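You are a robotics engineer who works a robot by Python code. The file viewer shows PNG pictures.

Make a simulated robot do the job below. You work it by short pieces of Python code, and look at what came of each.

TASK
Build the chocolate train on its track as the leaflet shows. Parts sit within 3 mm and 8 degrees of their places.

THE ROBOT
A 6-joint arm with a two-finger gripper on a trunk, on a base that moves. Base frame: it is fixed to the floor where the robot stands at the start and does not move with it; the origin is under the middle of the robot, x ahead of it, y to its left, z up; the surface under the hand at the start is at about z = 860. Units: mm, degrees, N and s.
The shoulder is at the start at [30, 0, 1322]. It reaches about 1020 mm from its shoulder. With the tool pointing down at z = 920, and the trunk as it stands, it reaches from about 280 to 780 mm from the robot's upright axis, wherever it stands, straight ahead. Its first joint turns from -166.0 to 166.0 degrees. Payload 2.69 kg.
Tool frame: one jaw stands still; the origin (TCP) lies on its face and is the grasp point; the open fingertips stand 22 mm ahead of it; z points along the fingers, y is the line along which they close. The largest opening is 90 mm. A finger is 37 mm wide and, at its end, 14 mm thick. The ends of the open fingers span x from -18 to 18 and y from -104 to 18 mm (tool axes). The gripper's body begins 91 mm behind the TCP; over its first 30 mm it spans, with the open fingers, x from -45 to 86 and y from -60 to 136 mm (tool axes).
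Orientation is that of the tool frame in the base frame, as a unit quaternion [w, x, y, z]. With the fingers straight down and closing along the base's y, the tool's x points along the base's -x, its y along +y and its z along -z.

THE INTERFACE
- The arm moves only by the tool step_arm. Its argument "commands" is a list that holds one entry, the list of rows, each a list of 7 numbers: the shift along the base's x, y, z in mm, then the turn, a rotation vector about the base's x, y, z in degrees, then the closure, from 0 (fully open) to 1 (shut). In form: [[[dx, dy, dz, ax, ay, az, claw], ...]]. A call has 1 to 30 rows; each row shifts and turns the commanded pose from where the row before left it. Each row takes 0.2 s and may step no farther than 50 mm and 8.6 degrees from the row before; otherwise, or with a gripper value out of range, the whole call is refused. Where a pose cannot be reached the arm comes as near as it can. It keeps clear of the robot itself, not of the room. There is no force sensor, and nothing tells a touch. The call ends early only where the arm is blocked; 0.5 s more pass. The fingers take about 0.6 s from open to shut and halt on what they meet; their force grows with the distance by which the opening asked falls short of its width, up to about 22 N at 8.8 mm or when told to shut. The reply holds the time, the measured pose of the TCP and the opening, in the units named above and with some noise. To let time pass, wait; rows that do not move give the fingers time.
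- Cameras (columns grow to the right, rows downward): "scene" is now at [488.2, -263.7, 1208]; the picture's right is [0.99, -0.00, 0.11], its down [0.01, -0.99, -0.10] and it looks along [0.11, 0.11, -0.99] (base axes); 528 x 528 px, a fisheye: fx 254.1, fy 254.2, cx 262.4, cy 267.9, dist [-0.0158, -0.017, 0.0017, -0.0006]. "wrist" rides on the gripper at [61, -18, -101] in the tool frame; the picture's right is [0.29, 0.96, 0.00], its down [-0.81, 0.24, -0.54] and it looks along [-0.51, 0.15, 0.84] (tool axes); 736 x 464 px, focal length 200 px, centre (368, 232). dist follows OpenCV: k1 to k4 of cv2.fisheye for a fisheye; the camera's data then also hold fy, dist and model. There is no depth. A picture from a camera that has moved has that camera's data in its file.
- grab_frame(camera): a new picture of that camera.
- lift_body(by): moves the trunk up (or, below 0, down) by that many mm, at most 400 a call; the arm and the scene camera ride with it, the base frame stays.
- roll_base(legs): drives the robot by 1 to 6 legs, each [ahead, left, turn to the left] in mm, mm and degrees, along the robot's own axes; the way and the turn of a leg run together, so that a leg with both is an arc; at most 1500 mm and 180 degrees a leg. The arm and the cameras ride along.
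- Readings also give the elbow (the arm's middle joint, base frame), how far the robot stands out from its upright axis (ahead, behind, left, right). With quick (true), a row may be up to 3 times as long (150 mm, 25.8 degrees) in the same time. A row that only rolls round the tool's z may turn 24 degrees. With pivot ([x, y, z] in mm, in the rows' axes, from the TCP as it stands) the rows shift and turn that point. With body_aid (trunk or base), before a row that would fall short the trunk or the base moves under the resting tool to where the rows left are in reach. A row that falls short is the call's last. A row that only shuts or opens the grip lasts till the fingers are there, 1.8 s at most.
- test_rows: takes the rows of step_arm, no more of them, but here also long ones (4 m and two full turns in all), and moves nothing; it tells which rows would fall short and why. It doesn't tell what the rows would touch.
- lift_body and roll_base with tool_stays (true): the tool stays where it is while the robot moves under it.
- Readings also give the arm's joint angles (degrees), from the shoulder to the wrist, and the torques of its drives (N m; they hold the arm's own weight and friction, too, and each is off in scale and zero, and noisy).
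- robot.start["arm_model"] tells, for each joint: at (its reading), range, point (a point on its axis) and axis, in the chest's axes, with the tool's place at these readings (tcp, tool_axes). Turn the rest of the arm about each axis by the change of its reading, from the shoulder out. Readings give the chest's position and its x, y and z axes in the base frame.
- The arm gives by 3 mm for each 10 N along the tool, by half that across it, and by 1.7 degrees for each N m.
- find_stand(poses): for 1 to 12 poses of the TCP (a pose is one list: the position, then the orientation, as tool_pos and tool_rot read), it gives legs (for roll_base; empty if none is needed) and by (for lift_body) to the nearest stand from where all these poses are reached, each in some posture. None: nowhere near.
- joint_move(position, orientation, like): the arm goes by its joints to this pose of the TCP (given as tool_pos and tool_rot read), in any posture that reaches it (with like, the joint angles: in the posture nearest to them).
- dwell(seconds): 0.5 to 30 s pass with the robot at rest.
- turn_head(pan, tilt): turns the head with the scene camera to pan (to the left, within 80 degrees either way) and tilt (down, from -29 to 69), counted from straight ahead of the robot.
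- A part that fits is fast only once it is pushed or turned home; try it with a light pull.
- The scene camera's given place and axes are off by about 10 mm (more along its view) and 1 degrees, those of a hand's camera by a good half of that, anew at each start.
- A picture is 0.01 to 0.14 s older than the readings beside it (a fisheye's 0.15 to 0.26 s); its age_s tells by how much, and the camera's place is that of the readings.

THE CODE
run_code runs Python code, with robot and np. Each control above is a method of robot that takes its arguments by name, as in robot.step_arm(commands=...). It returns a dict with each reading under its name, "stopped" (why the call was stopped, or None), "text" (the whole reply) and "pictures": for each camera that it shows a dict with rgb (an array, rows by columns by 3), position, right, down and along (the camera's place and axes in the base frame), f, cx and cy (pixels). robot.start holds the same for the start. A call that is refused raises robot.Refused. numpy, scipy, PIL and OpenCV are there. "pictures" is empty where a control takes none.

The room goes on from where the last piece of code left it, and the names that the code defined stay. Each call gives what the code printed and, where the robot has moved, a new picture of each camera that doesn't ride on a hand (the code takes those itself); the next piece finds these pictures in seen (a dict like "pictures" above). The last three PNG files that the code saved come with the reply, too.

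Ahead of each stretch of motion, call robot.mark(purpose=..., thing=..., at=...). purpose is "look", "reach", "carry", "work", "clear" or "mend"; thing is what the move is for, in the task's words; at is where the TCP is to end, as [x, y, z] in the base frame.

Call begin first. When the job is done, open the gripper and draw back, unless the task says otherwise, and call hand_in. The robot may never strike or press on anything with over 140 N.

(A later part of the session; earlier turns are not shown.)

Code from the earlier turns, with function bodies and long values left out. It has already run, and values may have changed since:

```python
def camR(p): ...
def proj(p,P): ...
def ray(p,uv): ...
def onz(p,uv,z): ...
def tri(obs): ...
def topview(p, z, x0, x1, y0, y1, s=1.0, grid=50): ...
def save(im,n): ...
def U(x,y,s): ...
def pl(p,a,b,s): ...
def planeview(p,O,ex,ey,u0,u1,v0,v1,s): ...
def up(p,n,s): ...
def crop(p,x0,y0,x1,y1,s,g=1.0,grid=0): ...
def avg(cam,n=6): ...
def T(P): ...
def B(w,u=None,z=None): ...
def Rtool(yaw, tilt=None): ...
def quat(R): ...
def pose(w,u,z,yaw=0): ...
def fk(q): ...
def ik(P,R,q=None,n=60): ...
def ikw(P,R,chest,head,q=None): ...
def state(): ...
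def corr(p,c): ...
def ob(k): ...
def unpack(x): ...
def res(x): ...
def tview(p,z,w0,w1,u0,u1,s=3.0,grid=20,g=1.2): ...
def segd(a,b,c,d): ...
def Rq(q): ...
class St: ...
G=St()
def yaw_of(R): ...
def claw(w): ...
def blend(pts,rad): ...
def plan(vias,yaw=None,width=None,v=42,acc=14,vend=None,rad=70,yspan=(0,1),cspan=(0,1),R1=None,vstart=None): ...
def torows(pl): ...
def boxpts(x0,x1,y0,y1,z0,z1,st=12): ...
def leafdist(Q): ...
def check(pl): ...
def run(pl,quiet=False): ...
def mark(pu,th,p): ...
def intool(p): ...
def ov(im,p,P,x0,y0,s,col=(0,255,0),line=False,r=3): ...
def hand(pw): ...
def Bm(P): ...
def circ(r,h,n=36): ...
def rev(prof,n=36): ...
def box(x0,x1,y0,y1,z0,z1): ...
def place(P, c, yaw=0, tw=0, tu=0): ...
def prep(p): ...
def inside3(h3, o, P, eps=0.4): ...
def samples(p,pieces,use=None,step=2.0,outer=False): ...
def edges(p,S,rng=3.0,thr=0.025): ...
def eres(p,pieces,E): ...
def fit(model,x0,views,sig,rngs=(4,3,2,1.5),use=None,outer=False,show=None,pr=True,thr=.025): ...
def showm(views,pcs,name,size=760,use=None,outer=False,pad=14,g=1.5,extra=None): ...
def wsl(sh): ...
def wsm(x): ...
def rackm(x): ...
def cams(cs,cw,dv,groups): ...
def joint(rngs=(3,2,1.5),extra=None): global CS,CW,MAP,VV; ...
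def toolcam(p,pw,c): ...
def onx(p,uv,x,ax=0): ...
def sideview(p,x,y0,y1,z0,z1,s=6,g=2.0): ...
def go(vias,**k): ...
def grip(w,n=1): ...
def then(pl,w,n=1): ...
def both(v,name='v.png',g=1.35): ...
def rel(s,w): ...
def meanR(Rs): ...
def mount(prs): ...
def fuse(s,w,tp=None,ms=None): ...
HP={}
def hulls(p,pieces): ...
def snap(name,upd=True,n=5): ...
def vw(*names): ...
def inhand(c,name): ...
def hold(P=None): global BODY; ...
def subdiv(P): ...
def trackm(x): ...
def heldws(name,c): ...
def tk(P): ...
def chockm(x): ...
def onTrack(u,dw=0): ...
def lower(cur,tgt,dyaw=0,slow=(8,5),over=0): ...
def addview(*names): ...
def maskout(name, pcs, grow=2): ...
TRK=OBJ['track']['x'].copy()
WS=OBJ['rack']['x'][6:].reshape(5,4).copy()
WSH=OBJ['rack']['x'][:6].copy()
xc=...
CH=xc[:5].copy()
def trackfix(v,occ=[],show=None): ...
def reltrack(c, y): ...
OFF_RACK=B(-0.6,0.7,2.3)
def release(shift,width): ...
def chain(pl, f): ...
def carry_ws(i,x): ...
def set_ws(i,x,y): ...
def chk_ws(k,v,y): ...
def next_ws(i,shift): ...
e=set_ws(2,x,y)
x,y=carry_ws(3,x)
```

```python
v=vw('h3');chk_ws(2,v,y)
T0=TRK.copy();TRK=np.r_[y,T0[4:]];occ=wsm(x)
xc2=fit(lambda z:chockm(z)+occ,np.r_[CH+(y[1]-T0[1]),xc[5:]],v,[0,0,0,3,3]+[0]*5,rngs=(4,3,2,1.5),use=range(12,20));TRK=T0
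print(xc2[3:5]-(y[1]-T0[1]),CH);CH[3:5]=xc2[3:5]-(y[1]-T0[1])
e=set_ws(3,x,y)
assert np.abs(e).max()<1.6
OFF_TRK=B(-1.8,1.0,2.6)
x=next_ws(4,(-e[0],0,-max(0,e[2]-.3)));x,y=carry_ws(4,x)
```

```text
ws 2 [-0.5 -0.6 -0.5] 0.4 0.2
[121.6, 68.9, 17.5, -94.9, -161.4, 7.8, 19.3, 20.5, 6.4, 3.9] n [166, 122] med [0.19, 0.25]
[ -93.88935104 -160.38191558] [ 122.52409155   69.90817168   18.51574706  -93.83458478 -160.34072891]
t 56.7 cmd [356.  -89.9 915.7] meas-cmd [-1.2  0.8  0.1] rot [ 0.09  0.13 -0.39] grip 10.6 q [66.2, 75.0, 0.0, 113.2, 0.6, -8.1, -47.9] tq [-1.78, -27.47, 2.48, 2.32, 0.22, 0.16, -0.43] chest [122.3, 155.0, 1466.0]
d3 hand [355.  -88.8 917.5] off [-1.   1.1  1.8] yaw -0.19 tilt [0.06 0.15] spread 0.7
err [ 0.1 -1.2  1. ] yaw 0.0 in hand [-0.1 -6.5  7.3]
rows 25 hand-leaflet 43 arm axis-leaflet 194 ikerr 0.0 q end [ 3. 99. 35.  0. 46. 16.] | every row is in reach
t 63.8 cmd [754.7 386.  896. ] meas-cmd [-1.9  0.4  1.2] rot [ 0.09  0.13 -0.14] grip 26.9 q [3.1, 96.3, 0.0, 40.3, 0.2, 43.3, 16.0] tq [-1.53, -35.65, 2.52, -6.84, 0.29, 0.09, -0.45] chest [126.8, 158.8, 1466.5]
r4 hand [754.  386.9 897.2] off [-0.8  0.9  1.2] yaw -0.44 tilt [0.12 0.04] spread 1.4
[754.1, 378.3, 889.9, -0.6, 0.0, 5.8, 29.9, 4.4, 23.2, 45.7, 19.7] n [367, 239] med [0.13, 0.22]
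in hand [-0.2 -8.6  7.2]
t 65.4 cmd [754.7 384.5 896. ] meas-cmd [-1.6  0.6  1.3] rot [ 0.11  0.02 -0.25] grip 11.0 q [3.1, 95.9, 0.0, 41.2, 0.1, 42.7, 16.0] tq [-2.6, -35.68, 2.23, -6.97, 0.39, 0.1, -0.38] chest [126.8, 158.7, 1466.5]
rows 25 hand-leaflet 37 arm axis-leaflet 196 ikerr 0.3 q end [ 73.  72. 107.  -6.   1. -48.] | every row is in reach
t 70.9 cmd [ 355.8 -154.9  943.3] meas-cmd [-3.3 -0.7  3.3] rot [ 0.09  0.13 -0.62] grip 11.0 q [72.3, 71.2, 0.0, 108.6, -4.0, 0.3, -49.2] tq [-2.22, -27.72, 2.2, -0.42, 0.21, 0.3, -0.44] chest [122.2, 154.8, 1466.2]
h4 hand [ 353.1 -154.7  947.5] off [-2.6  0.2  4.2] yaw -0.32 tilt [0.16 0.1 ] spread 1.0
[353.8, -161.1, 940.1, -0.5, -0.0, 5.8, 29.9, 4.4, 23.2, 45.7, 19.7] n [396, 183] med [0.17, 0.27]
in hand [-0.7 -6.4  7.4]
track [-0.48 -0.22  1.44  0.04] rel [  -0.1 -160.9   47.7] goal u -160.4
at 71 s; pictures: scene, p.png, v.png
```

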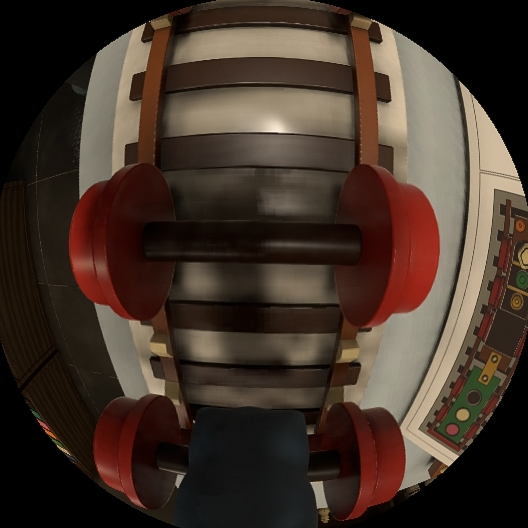

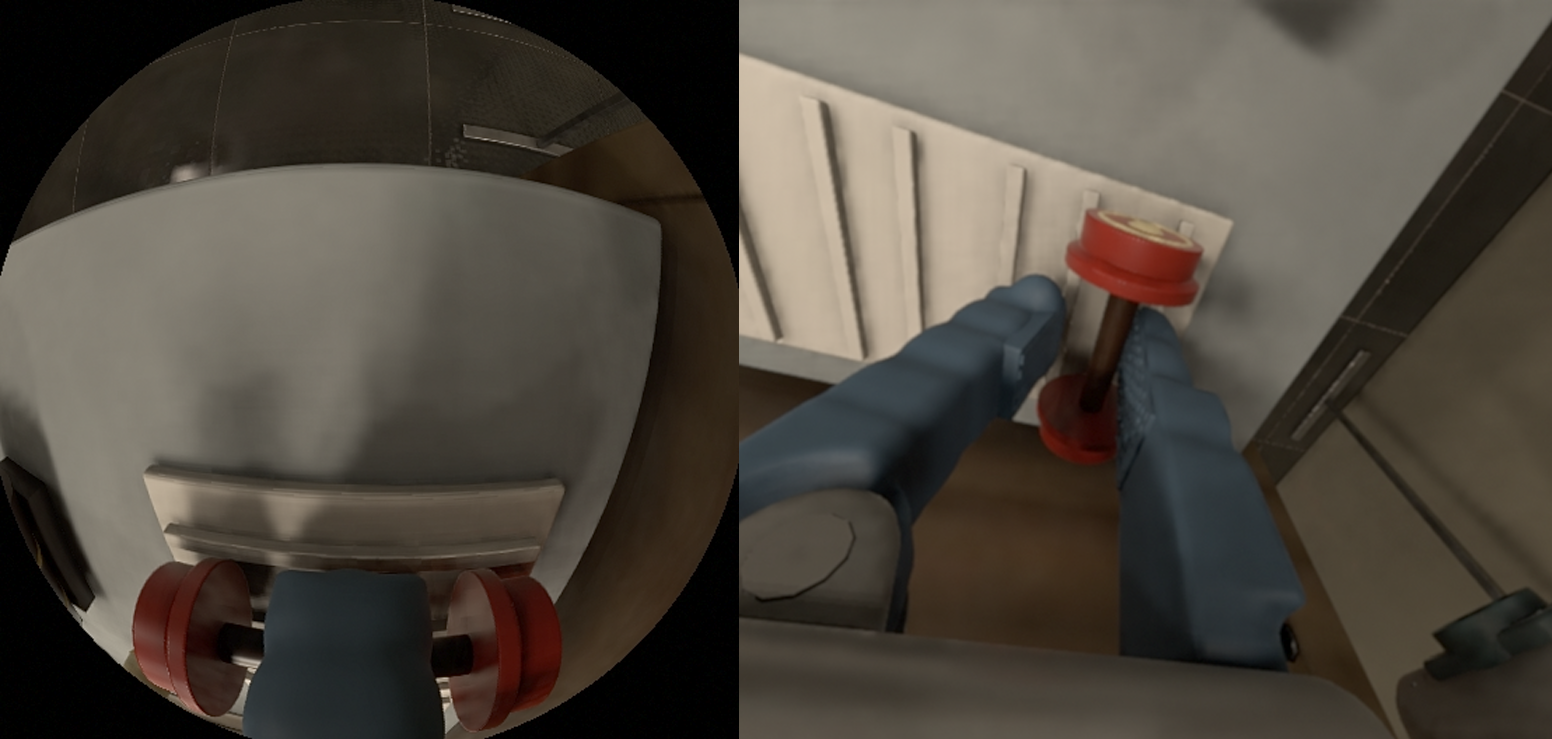

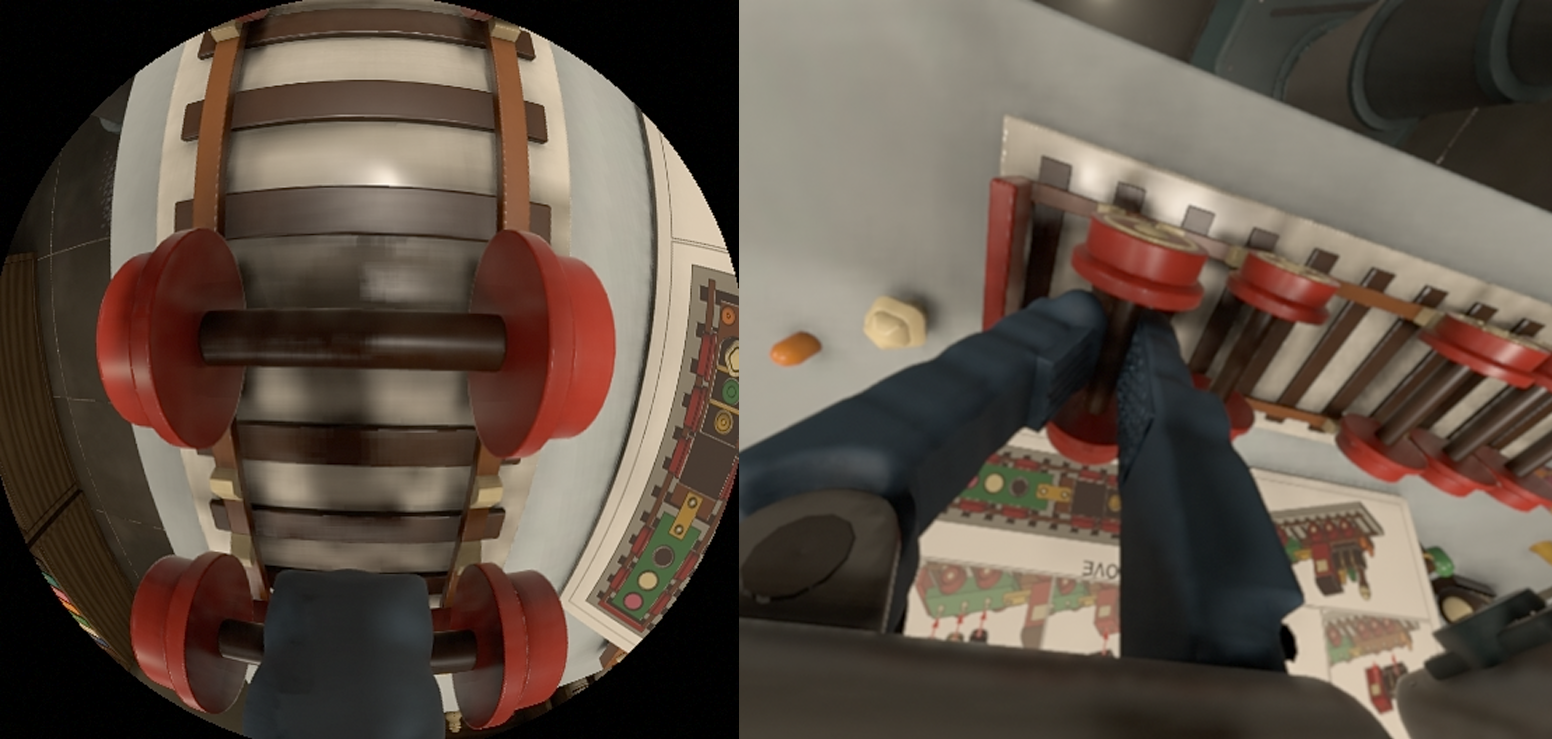

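```python
chk_ws(3,vw('h4'),y)
bufm=lambda z:[tk(box(-z[0],z[0],z[1]-TRK[1],z[2]-TRK[1],-2,z[3]))]
BUF=fit(lambda z:bufm(z),[45,-217,-209,42],vw('h3')[1:]+vw('0'),[4,4,4,8],rngs=(6,4,3,2))
e=set_ws(4,x,y)
LO=B(470.5,157.5,863);lx=B(4.3/418,-1,0);ly=B(.505,0.005,.863)
def leaf(n,k,u0,u1,v0,v1,s): 
    im=planeview(vw(n)[k],LO,lx,ly,u0,u1,v0,v1,s);return ((im/255.)**(1/1.2)*255).astype(np.uint8)
save(np.vstack([leaf('h3',0,205,420,0,90,7),leaf('h4',0,205,420,0,90,7)]),'a.png')
save(np.vstack([leaf('h2',0,5,220,0,95,7),leaf('h1',0,5,220,0,95,7)]),'b.png')
```

```text
ws 3 [-0.1 -0.1 -0.2] 0.0 0.3
[44.7, -217.1, -212.2, 40.7] n [120, 46, 29] med [0.15, 0.78, 0.37]
t 72.8 cmd [ 355.5 -154.4  915.6] meas-cmd [-1.4 -0.1  1.8] rot [ 0.3   0.28 -0.17] grip 11.0 q [72.2, 75.2, 0.0, 105.4, -4.7, -0.4, -48.8] tq [-2.47, -27.52, 2.35, -0.12, 0.34, 0.21, -0.38] chest [122.3, 154.7, 1466.2]
d4 hand [ 353.9 -154.2  917.8] off [-1.6  0.2  2.2] yaw 0.04 tilt [0.31 0.08] spread 0.9
err [ 0.4  0.2 -0.5] yaw 0.3 in hand [-0.8 -6.4  7.5]
at 73 s; pictures: scene, v.png, a.png, b.png
```

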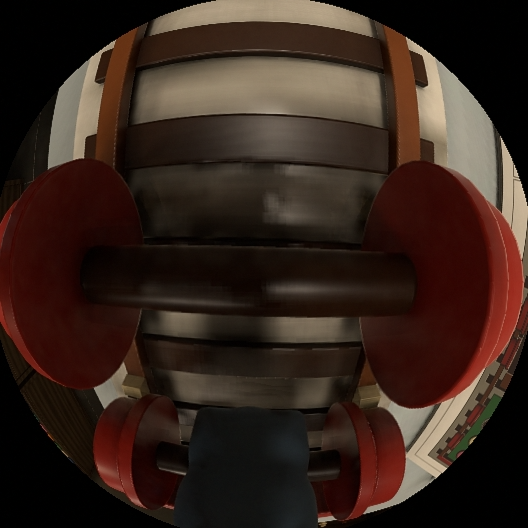

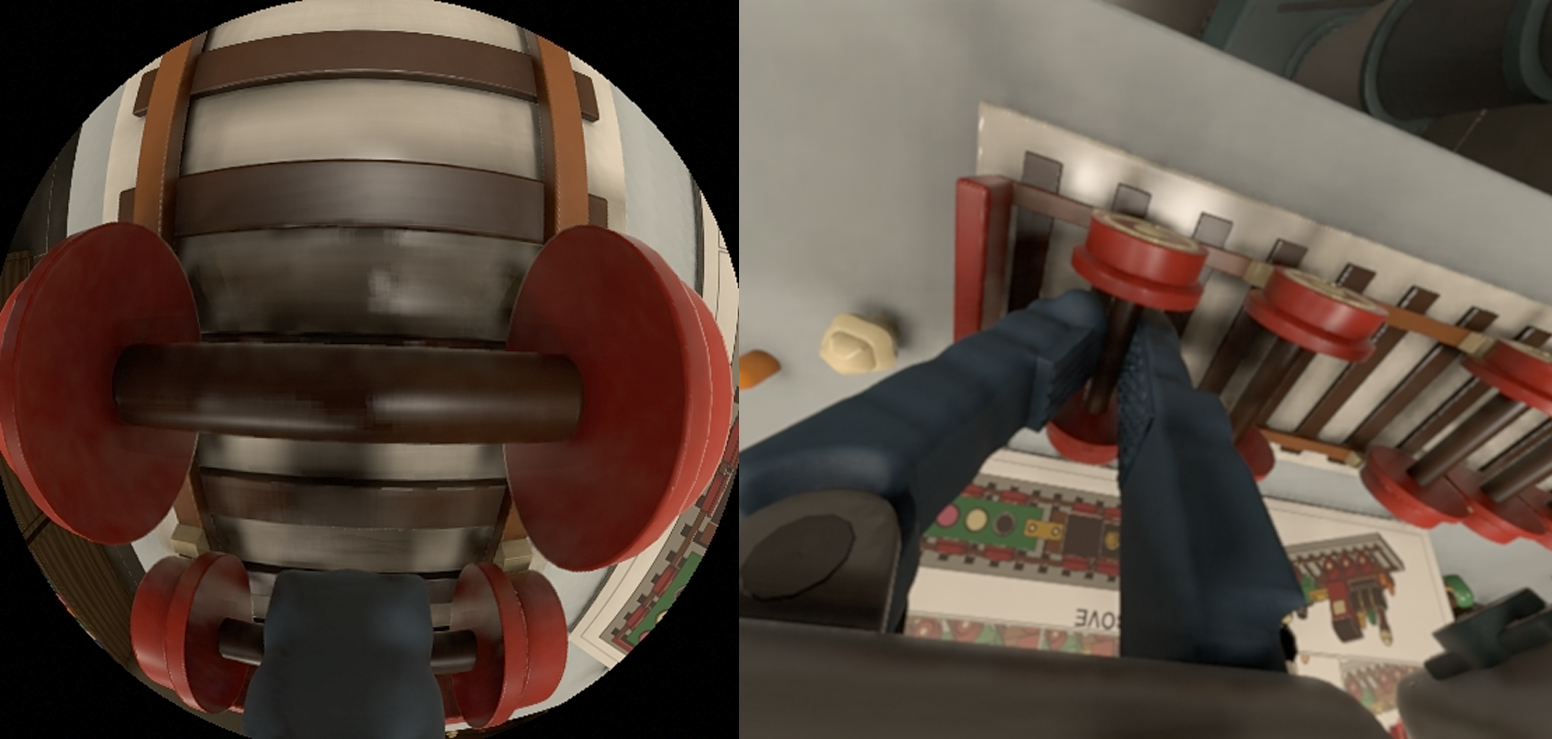

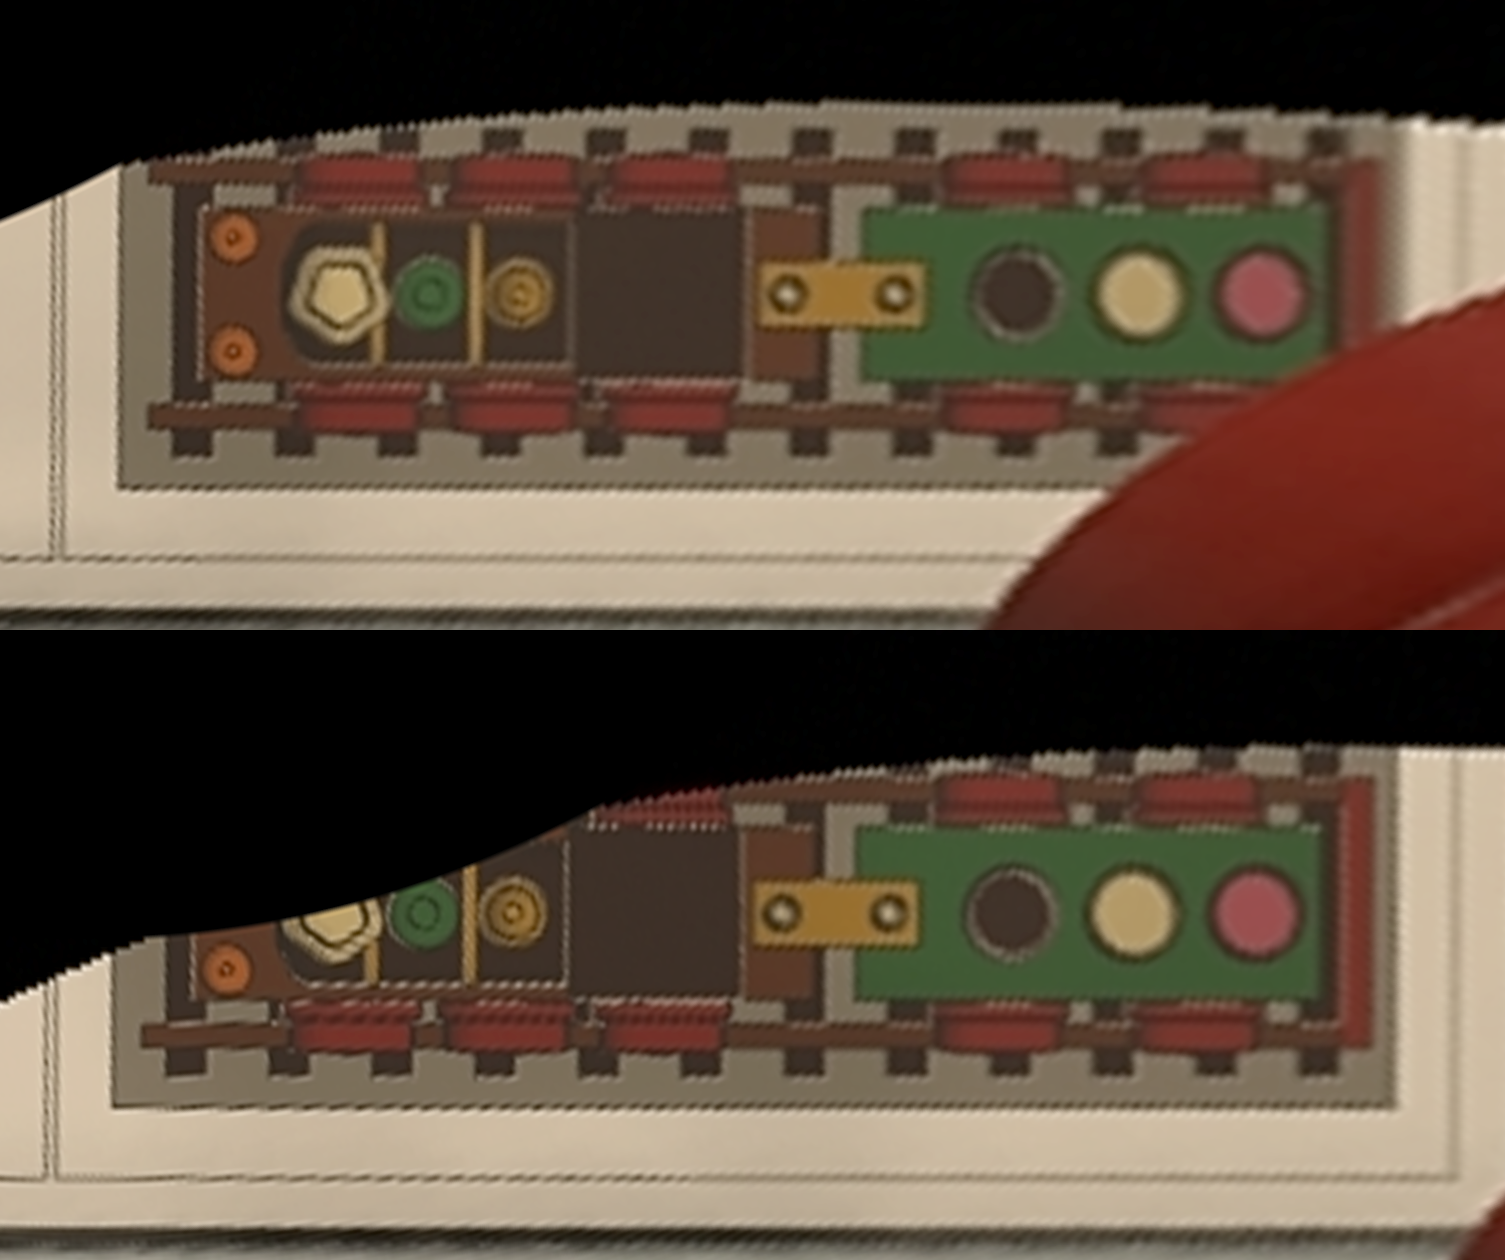

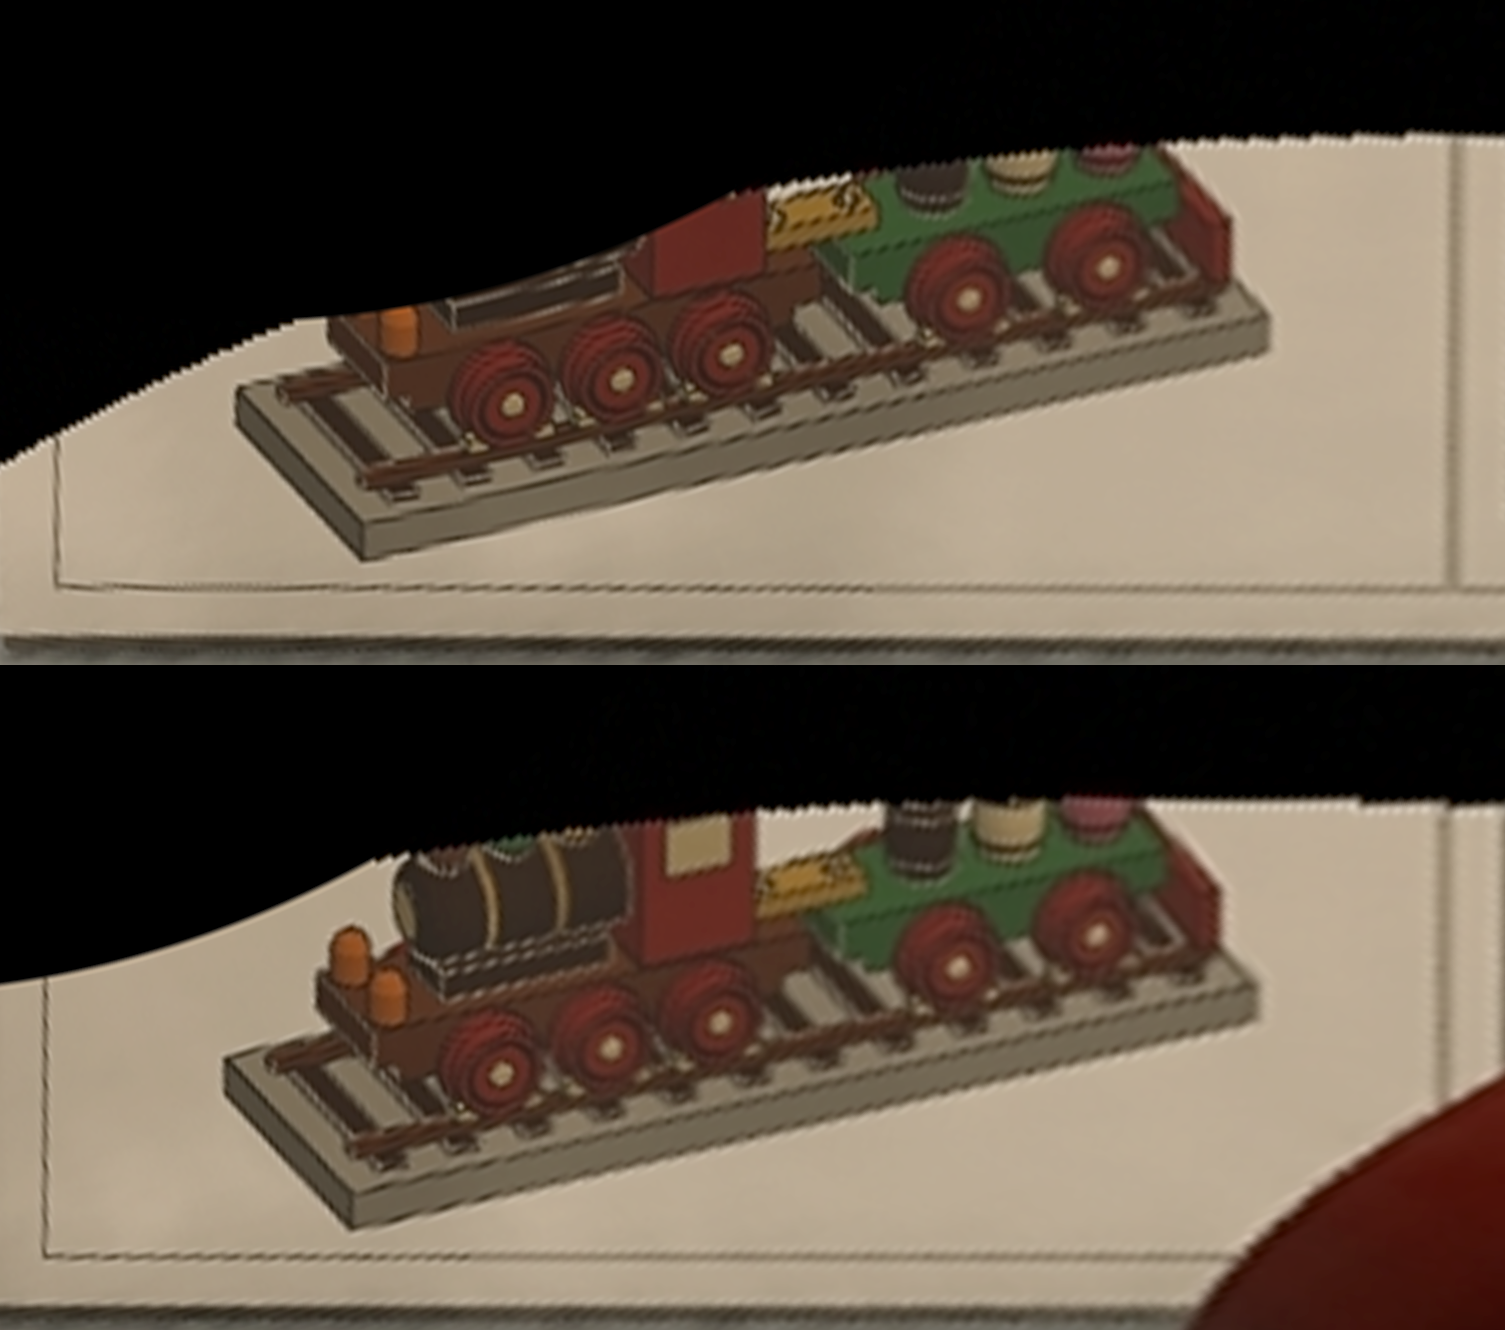

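```python
def tc(n,k):
    P,R=HP[n];q=dict(vw(n)[k]);q['position']=R.T@(q['position']-P);q['right'],q['down'],q['along']=camR(q)@R;return q
save(np.hstack([sideview(tc('a2',1),12,-60,25,-60,40,8,2.4),sideview(tc('2',1),12,-125,-20,-70,30,8,2.4)]),'a.png')
save(np.vstack([np.hstack([crop(vw('2')[1],110,130,240,270,6,2.2),crop(vw('r4')[1],260,150,390,290,6,2.2)])]),'b.png')
def peg(x,y,z,r=4.6,h=12,h1=7.5,rt=2.2): return rev([(r,z),(r,z+h1),(rt,z+h)],20)+[x,y,0]
def greenm(x):
    w,u,z,yaw,L,W,t,p0,pp,r,h,h1=x[:12]
    Ls=[box(-W/2,W/2,-L/2,L/2,-t,0)]+[peg(0,p0-pp*k,0,r,h,h1) for k in range(4)]
    return [place(P,(w,u,z),yaw) for P in Ls]
gv=[vw('2')[0],vw('2')[1],vw('b1')[1],vw('b2')[1],vw('h1')[1],vw('1')[0]]
xg=fit(greenm,[338,373,891,-.8,156,56,16,68,41,4.6,12,7.5],gv,[6,6,6,3,5,3,3,4,2,1,3,2],rngs=(6,4,3,2,1.5));showm(gv[:4],greenm(xg),'c.png')
```

```text
[339.2, 382.5, 889.9, -0.5, 155.5, 54.9, 25.4, 58.1, 41.1, 5.1, 12.2, 9.9] n [120, 133, 307, 335, 302, 99] med [0.27, 0.19, 0.21, 0.12, 0.15, 0.17]
at 73 s; pictures: a.png, b.png, c.png
```

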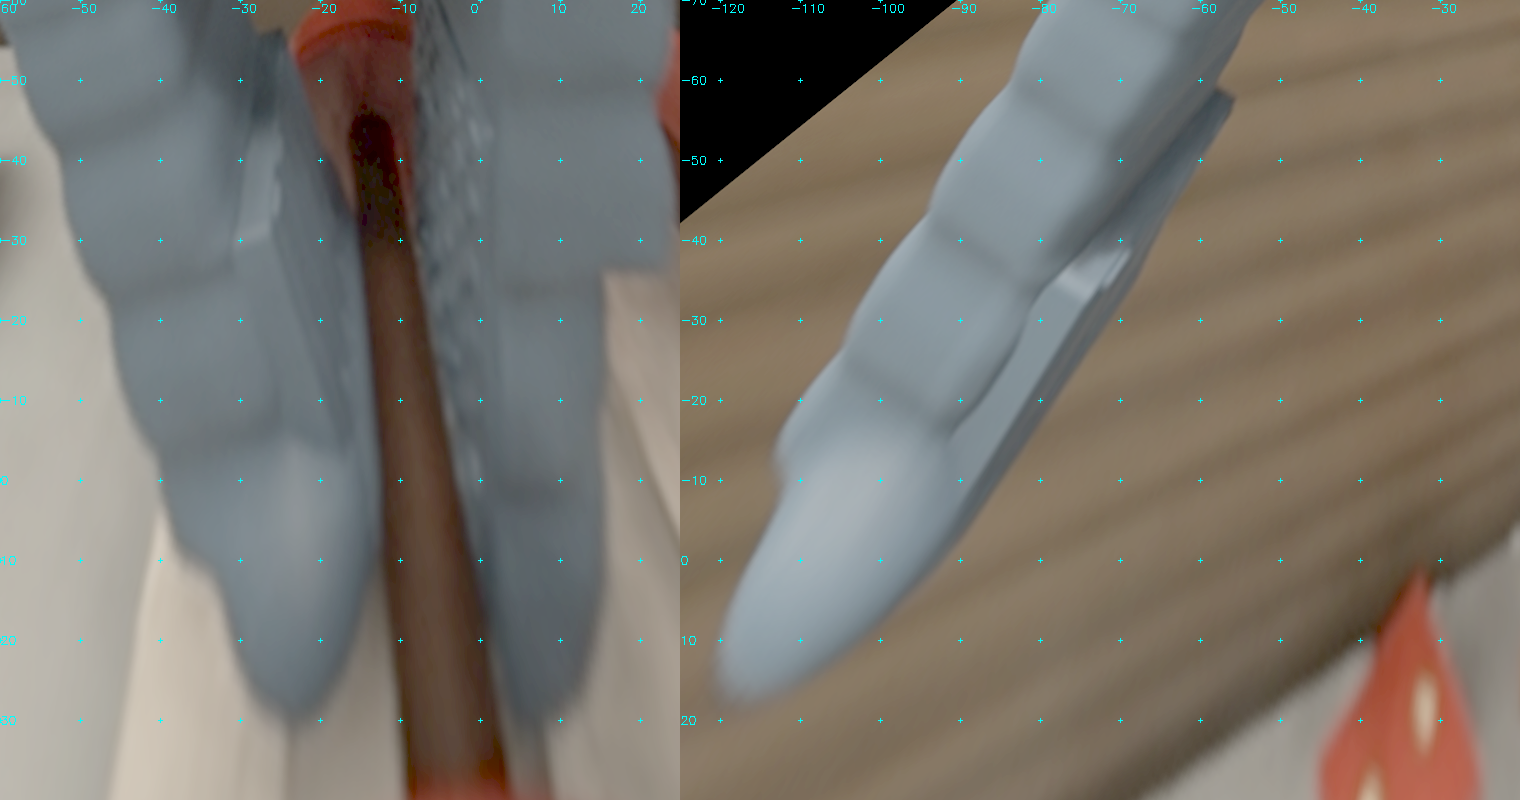

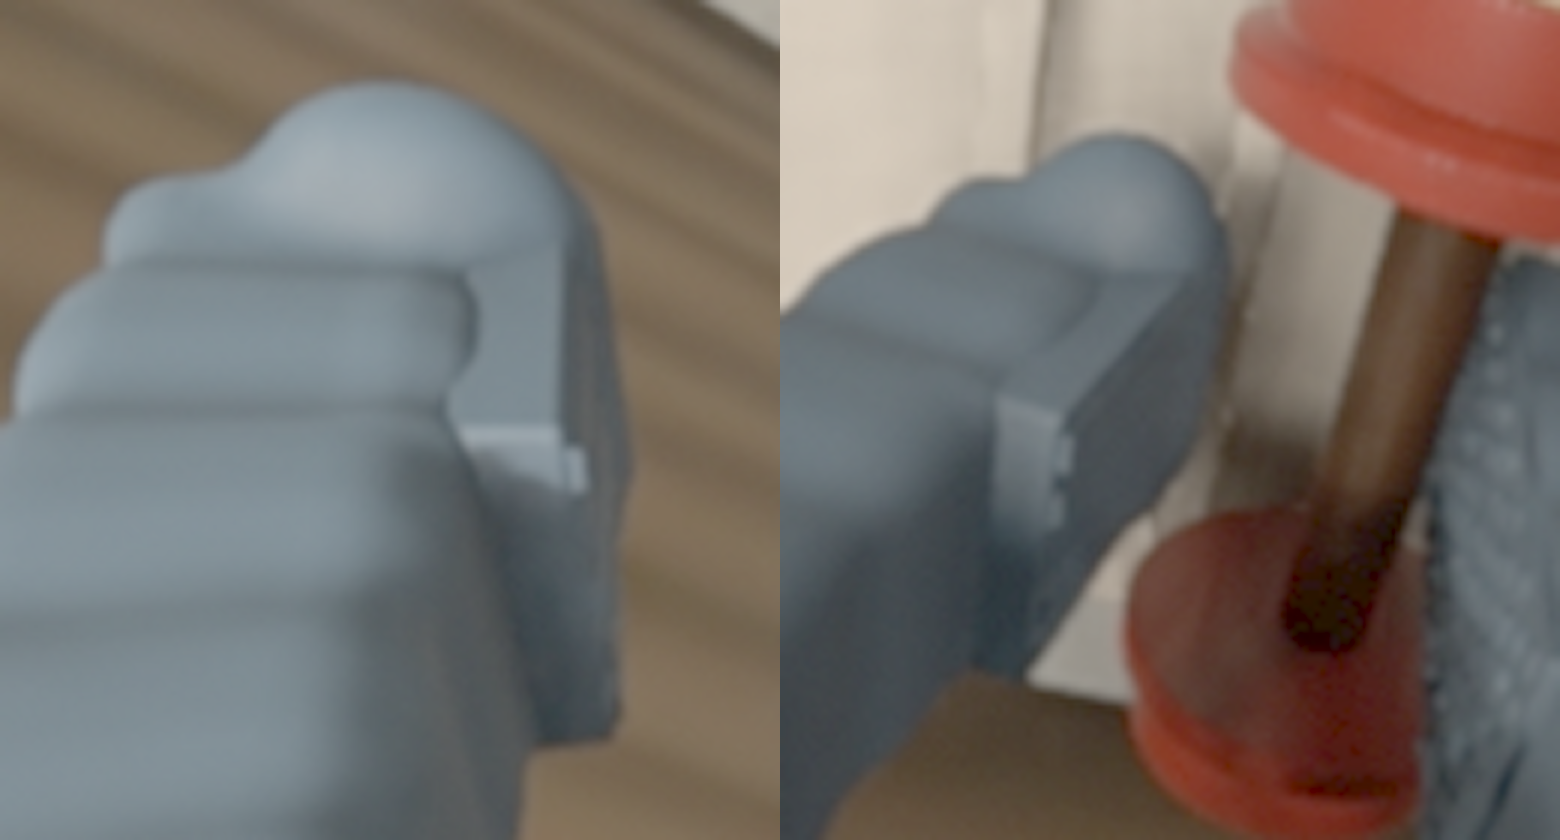

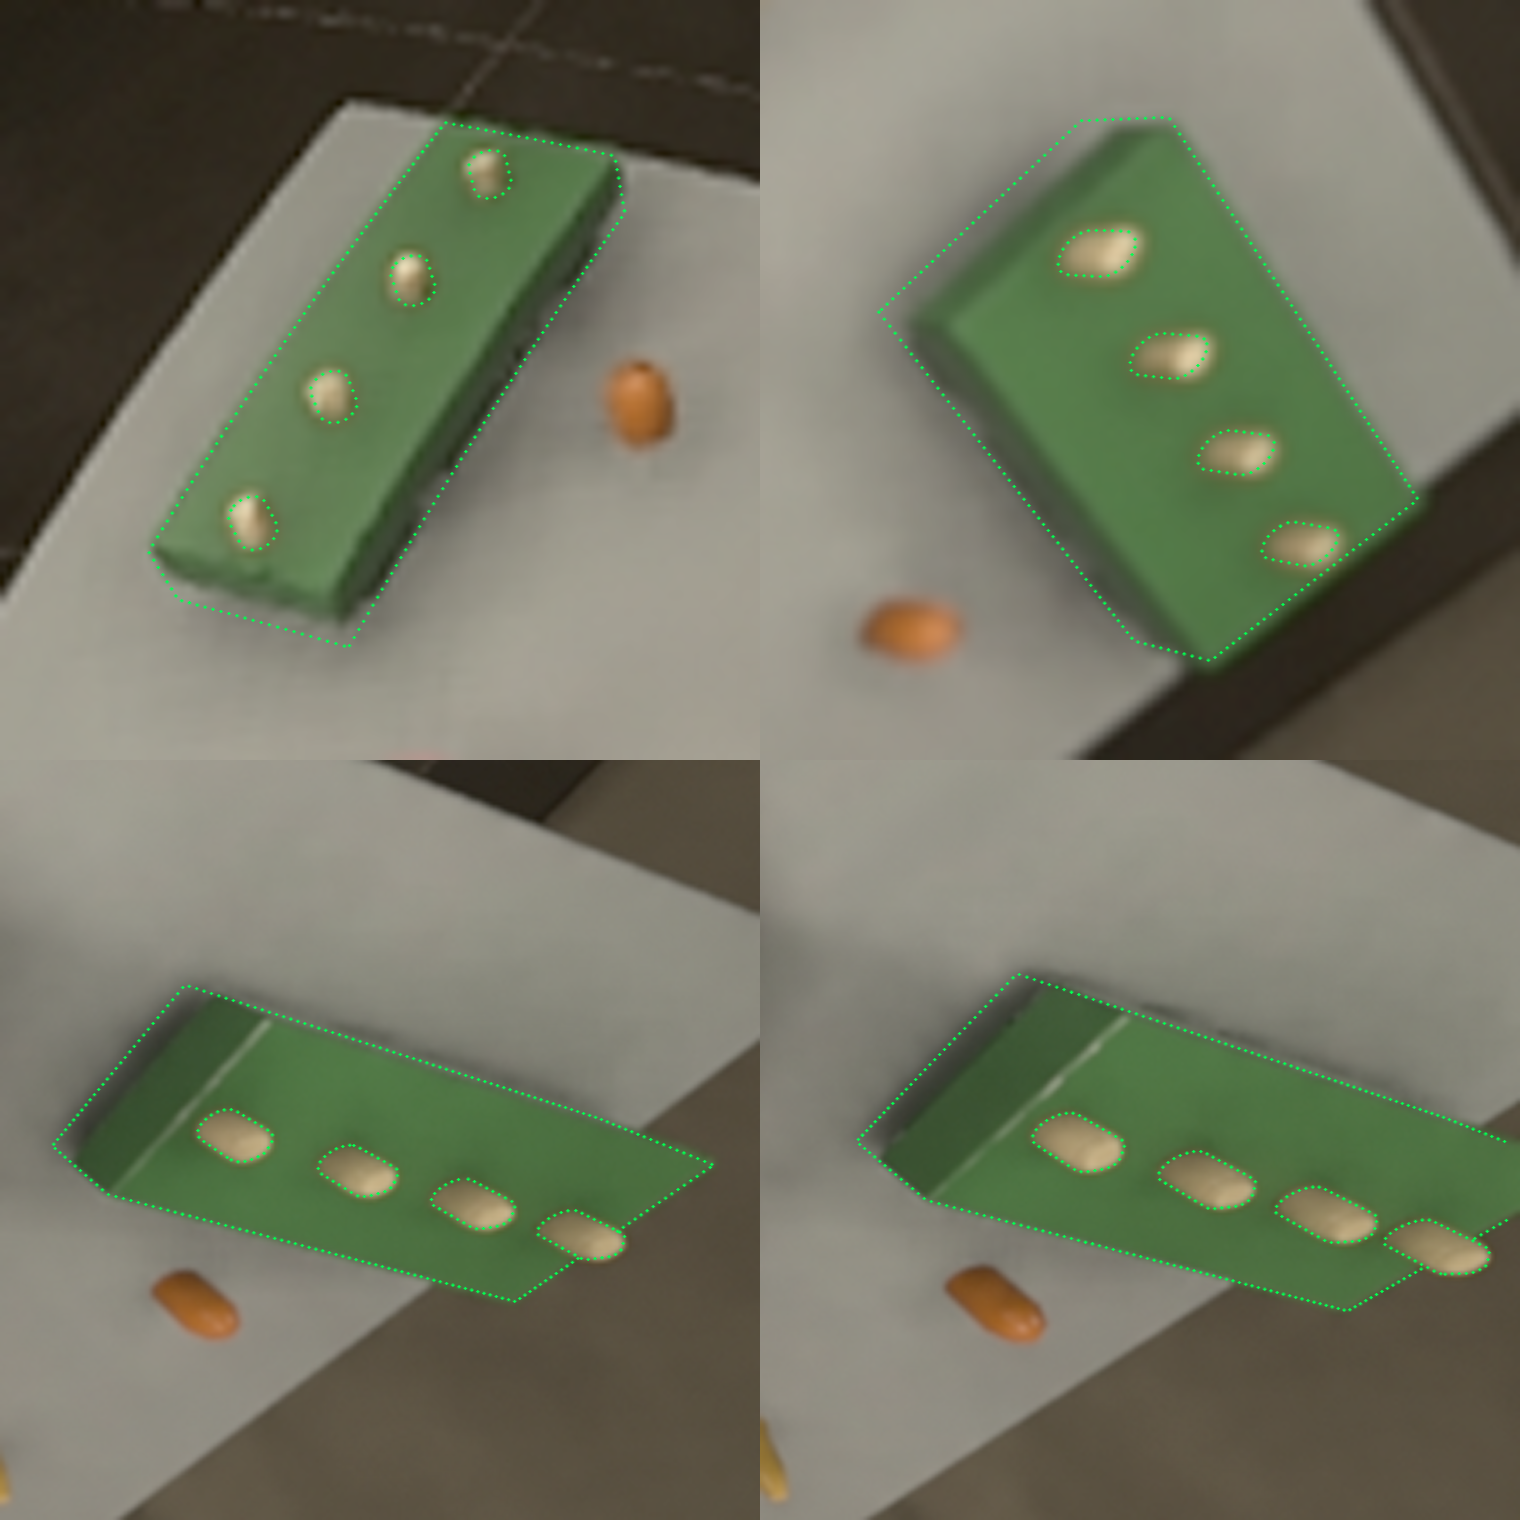

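```python
h=T(G.H[0]);hold(None)
mark('clear','wheelset',h+[0,2,0]);run(release((0,0,0),19),quiet=True)
G.off=B(-1,0,2.4)
pl_=go([(h[0],h[1]+3,935),(h[0]+2,h[1]+8,985),(400,150,990),(312,382,985),(310,382,945)],yaw=89.5,width=63,rad=[8,40,150,35],vstart=(10,8),yspan=(.3,.93),cspan=(.15,.7))
if check(pl_):
    mark('reach','green chassis',(310,382,898));run(pl_);v=snap('g1');up(v[0],'s.png',3);up(v[1],'w.png',2)
```

```text
rows 26 hand-leaflet 82 arm axis-leaflet 249 ikerr 0.4 q end [-21.  74. 129.  -0. -23. -49.] | every row is in reach
t 79.8 cmd [311.  382.  942.6] meas-cmd [-4.2  1.6  0.2] rot [-0.25  0.04 -0.45] grip 63.0 q [-21.4, 74.1, 0.0, 130.2, 0.3, -24.3, -49.2] tq [-1.33, -23.35, 2.31, 5.19, 0.24, 0.08, -0.44] chest [123.9, 160.5, 1465.8]
g1 hand [307.7 383.4 943.6] off [-3.3  1.4  1. ] yaw 89.10 tilt [-0.07  0.02] spread 0.4
at 80 s; pictures: scene, s.png, w.png
```

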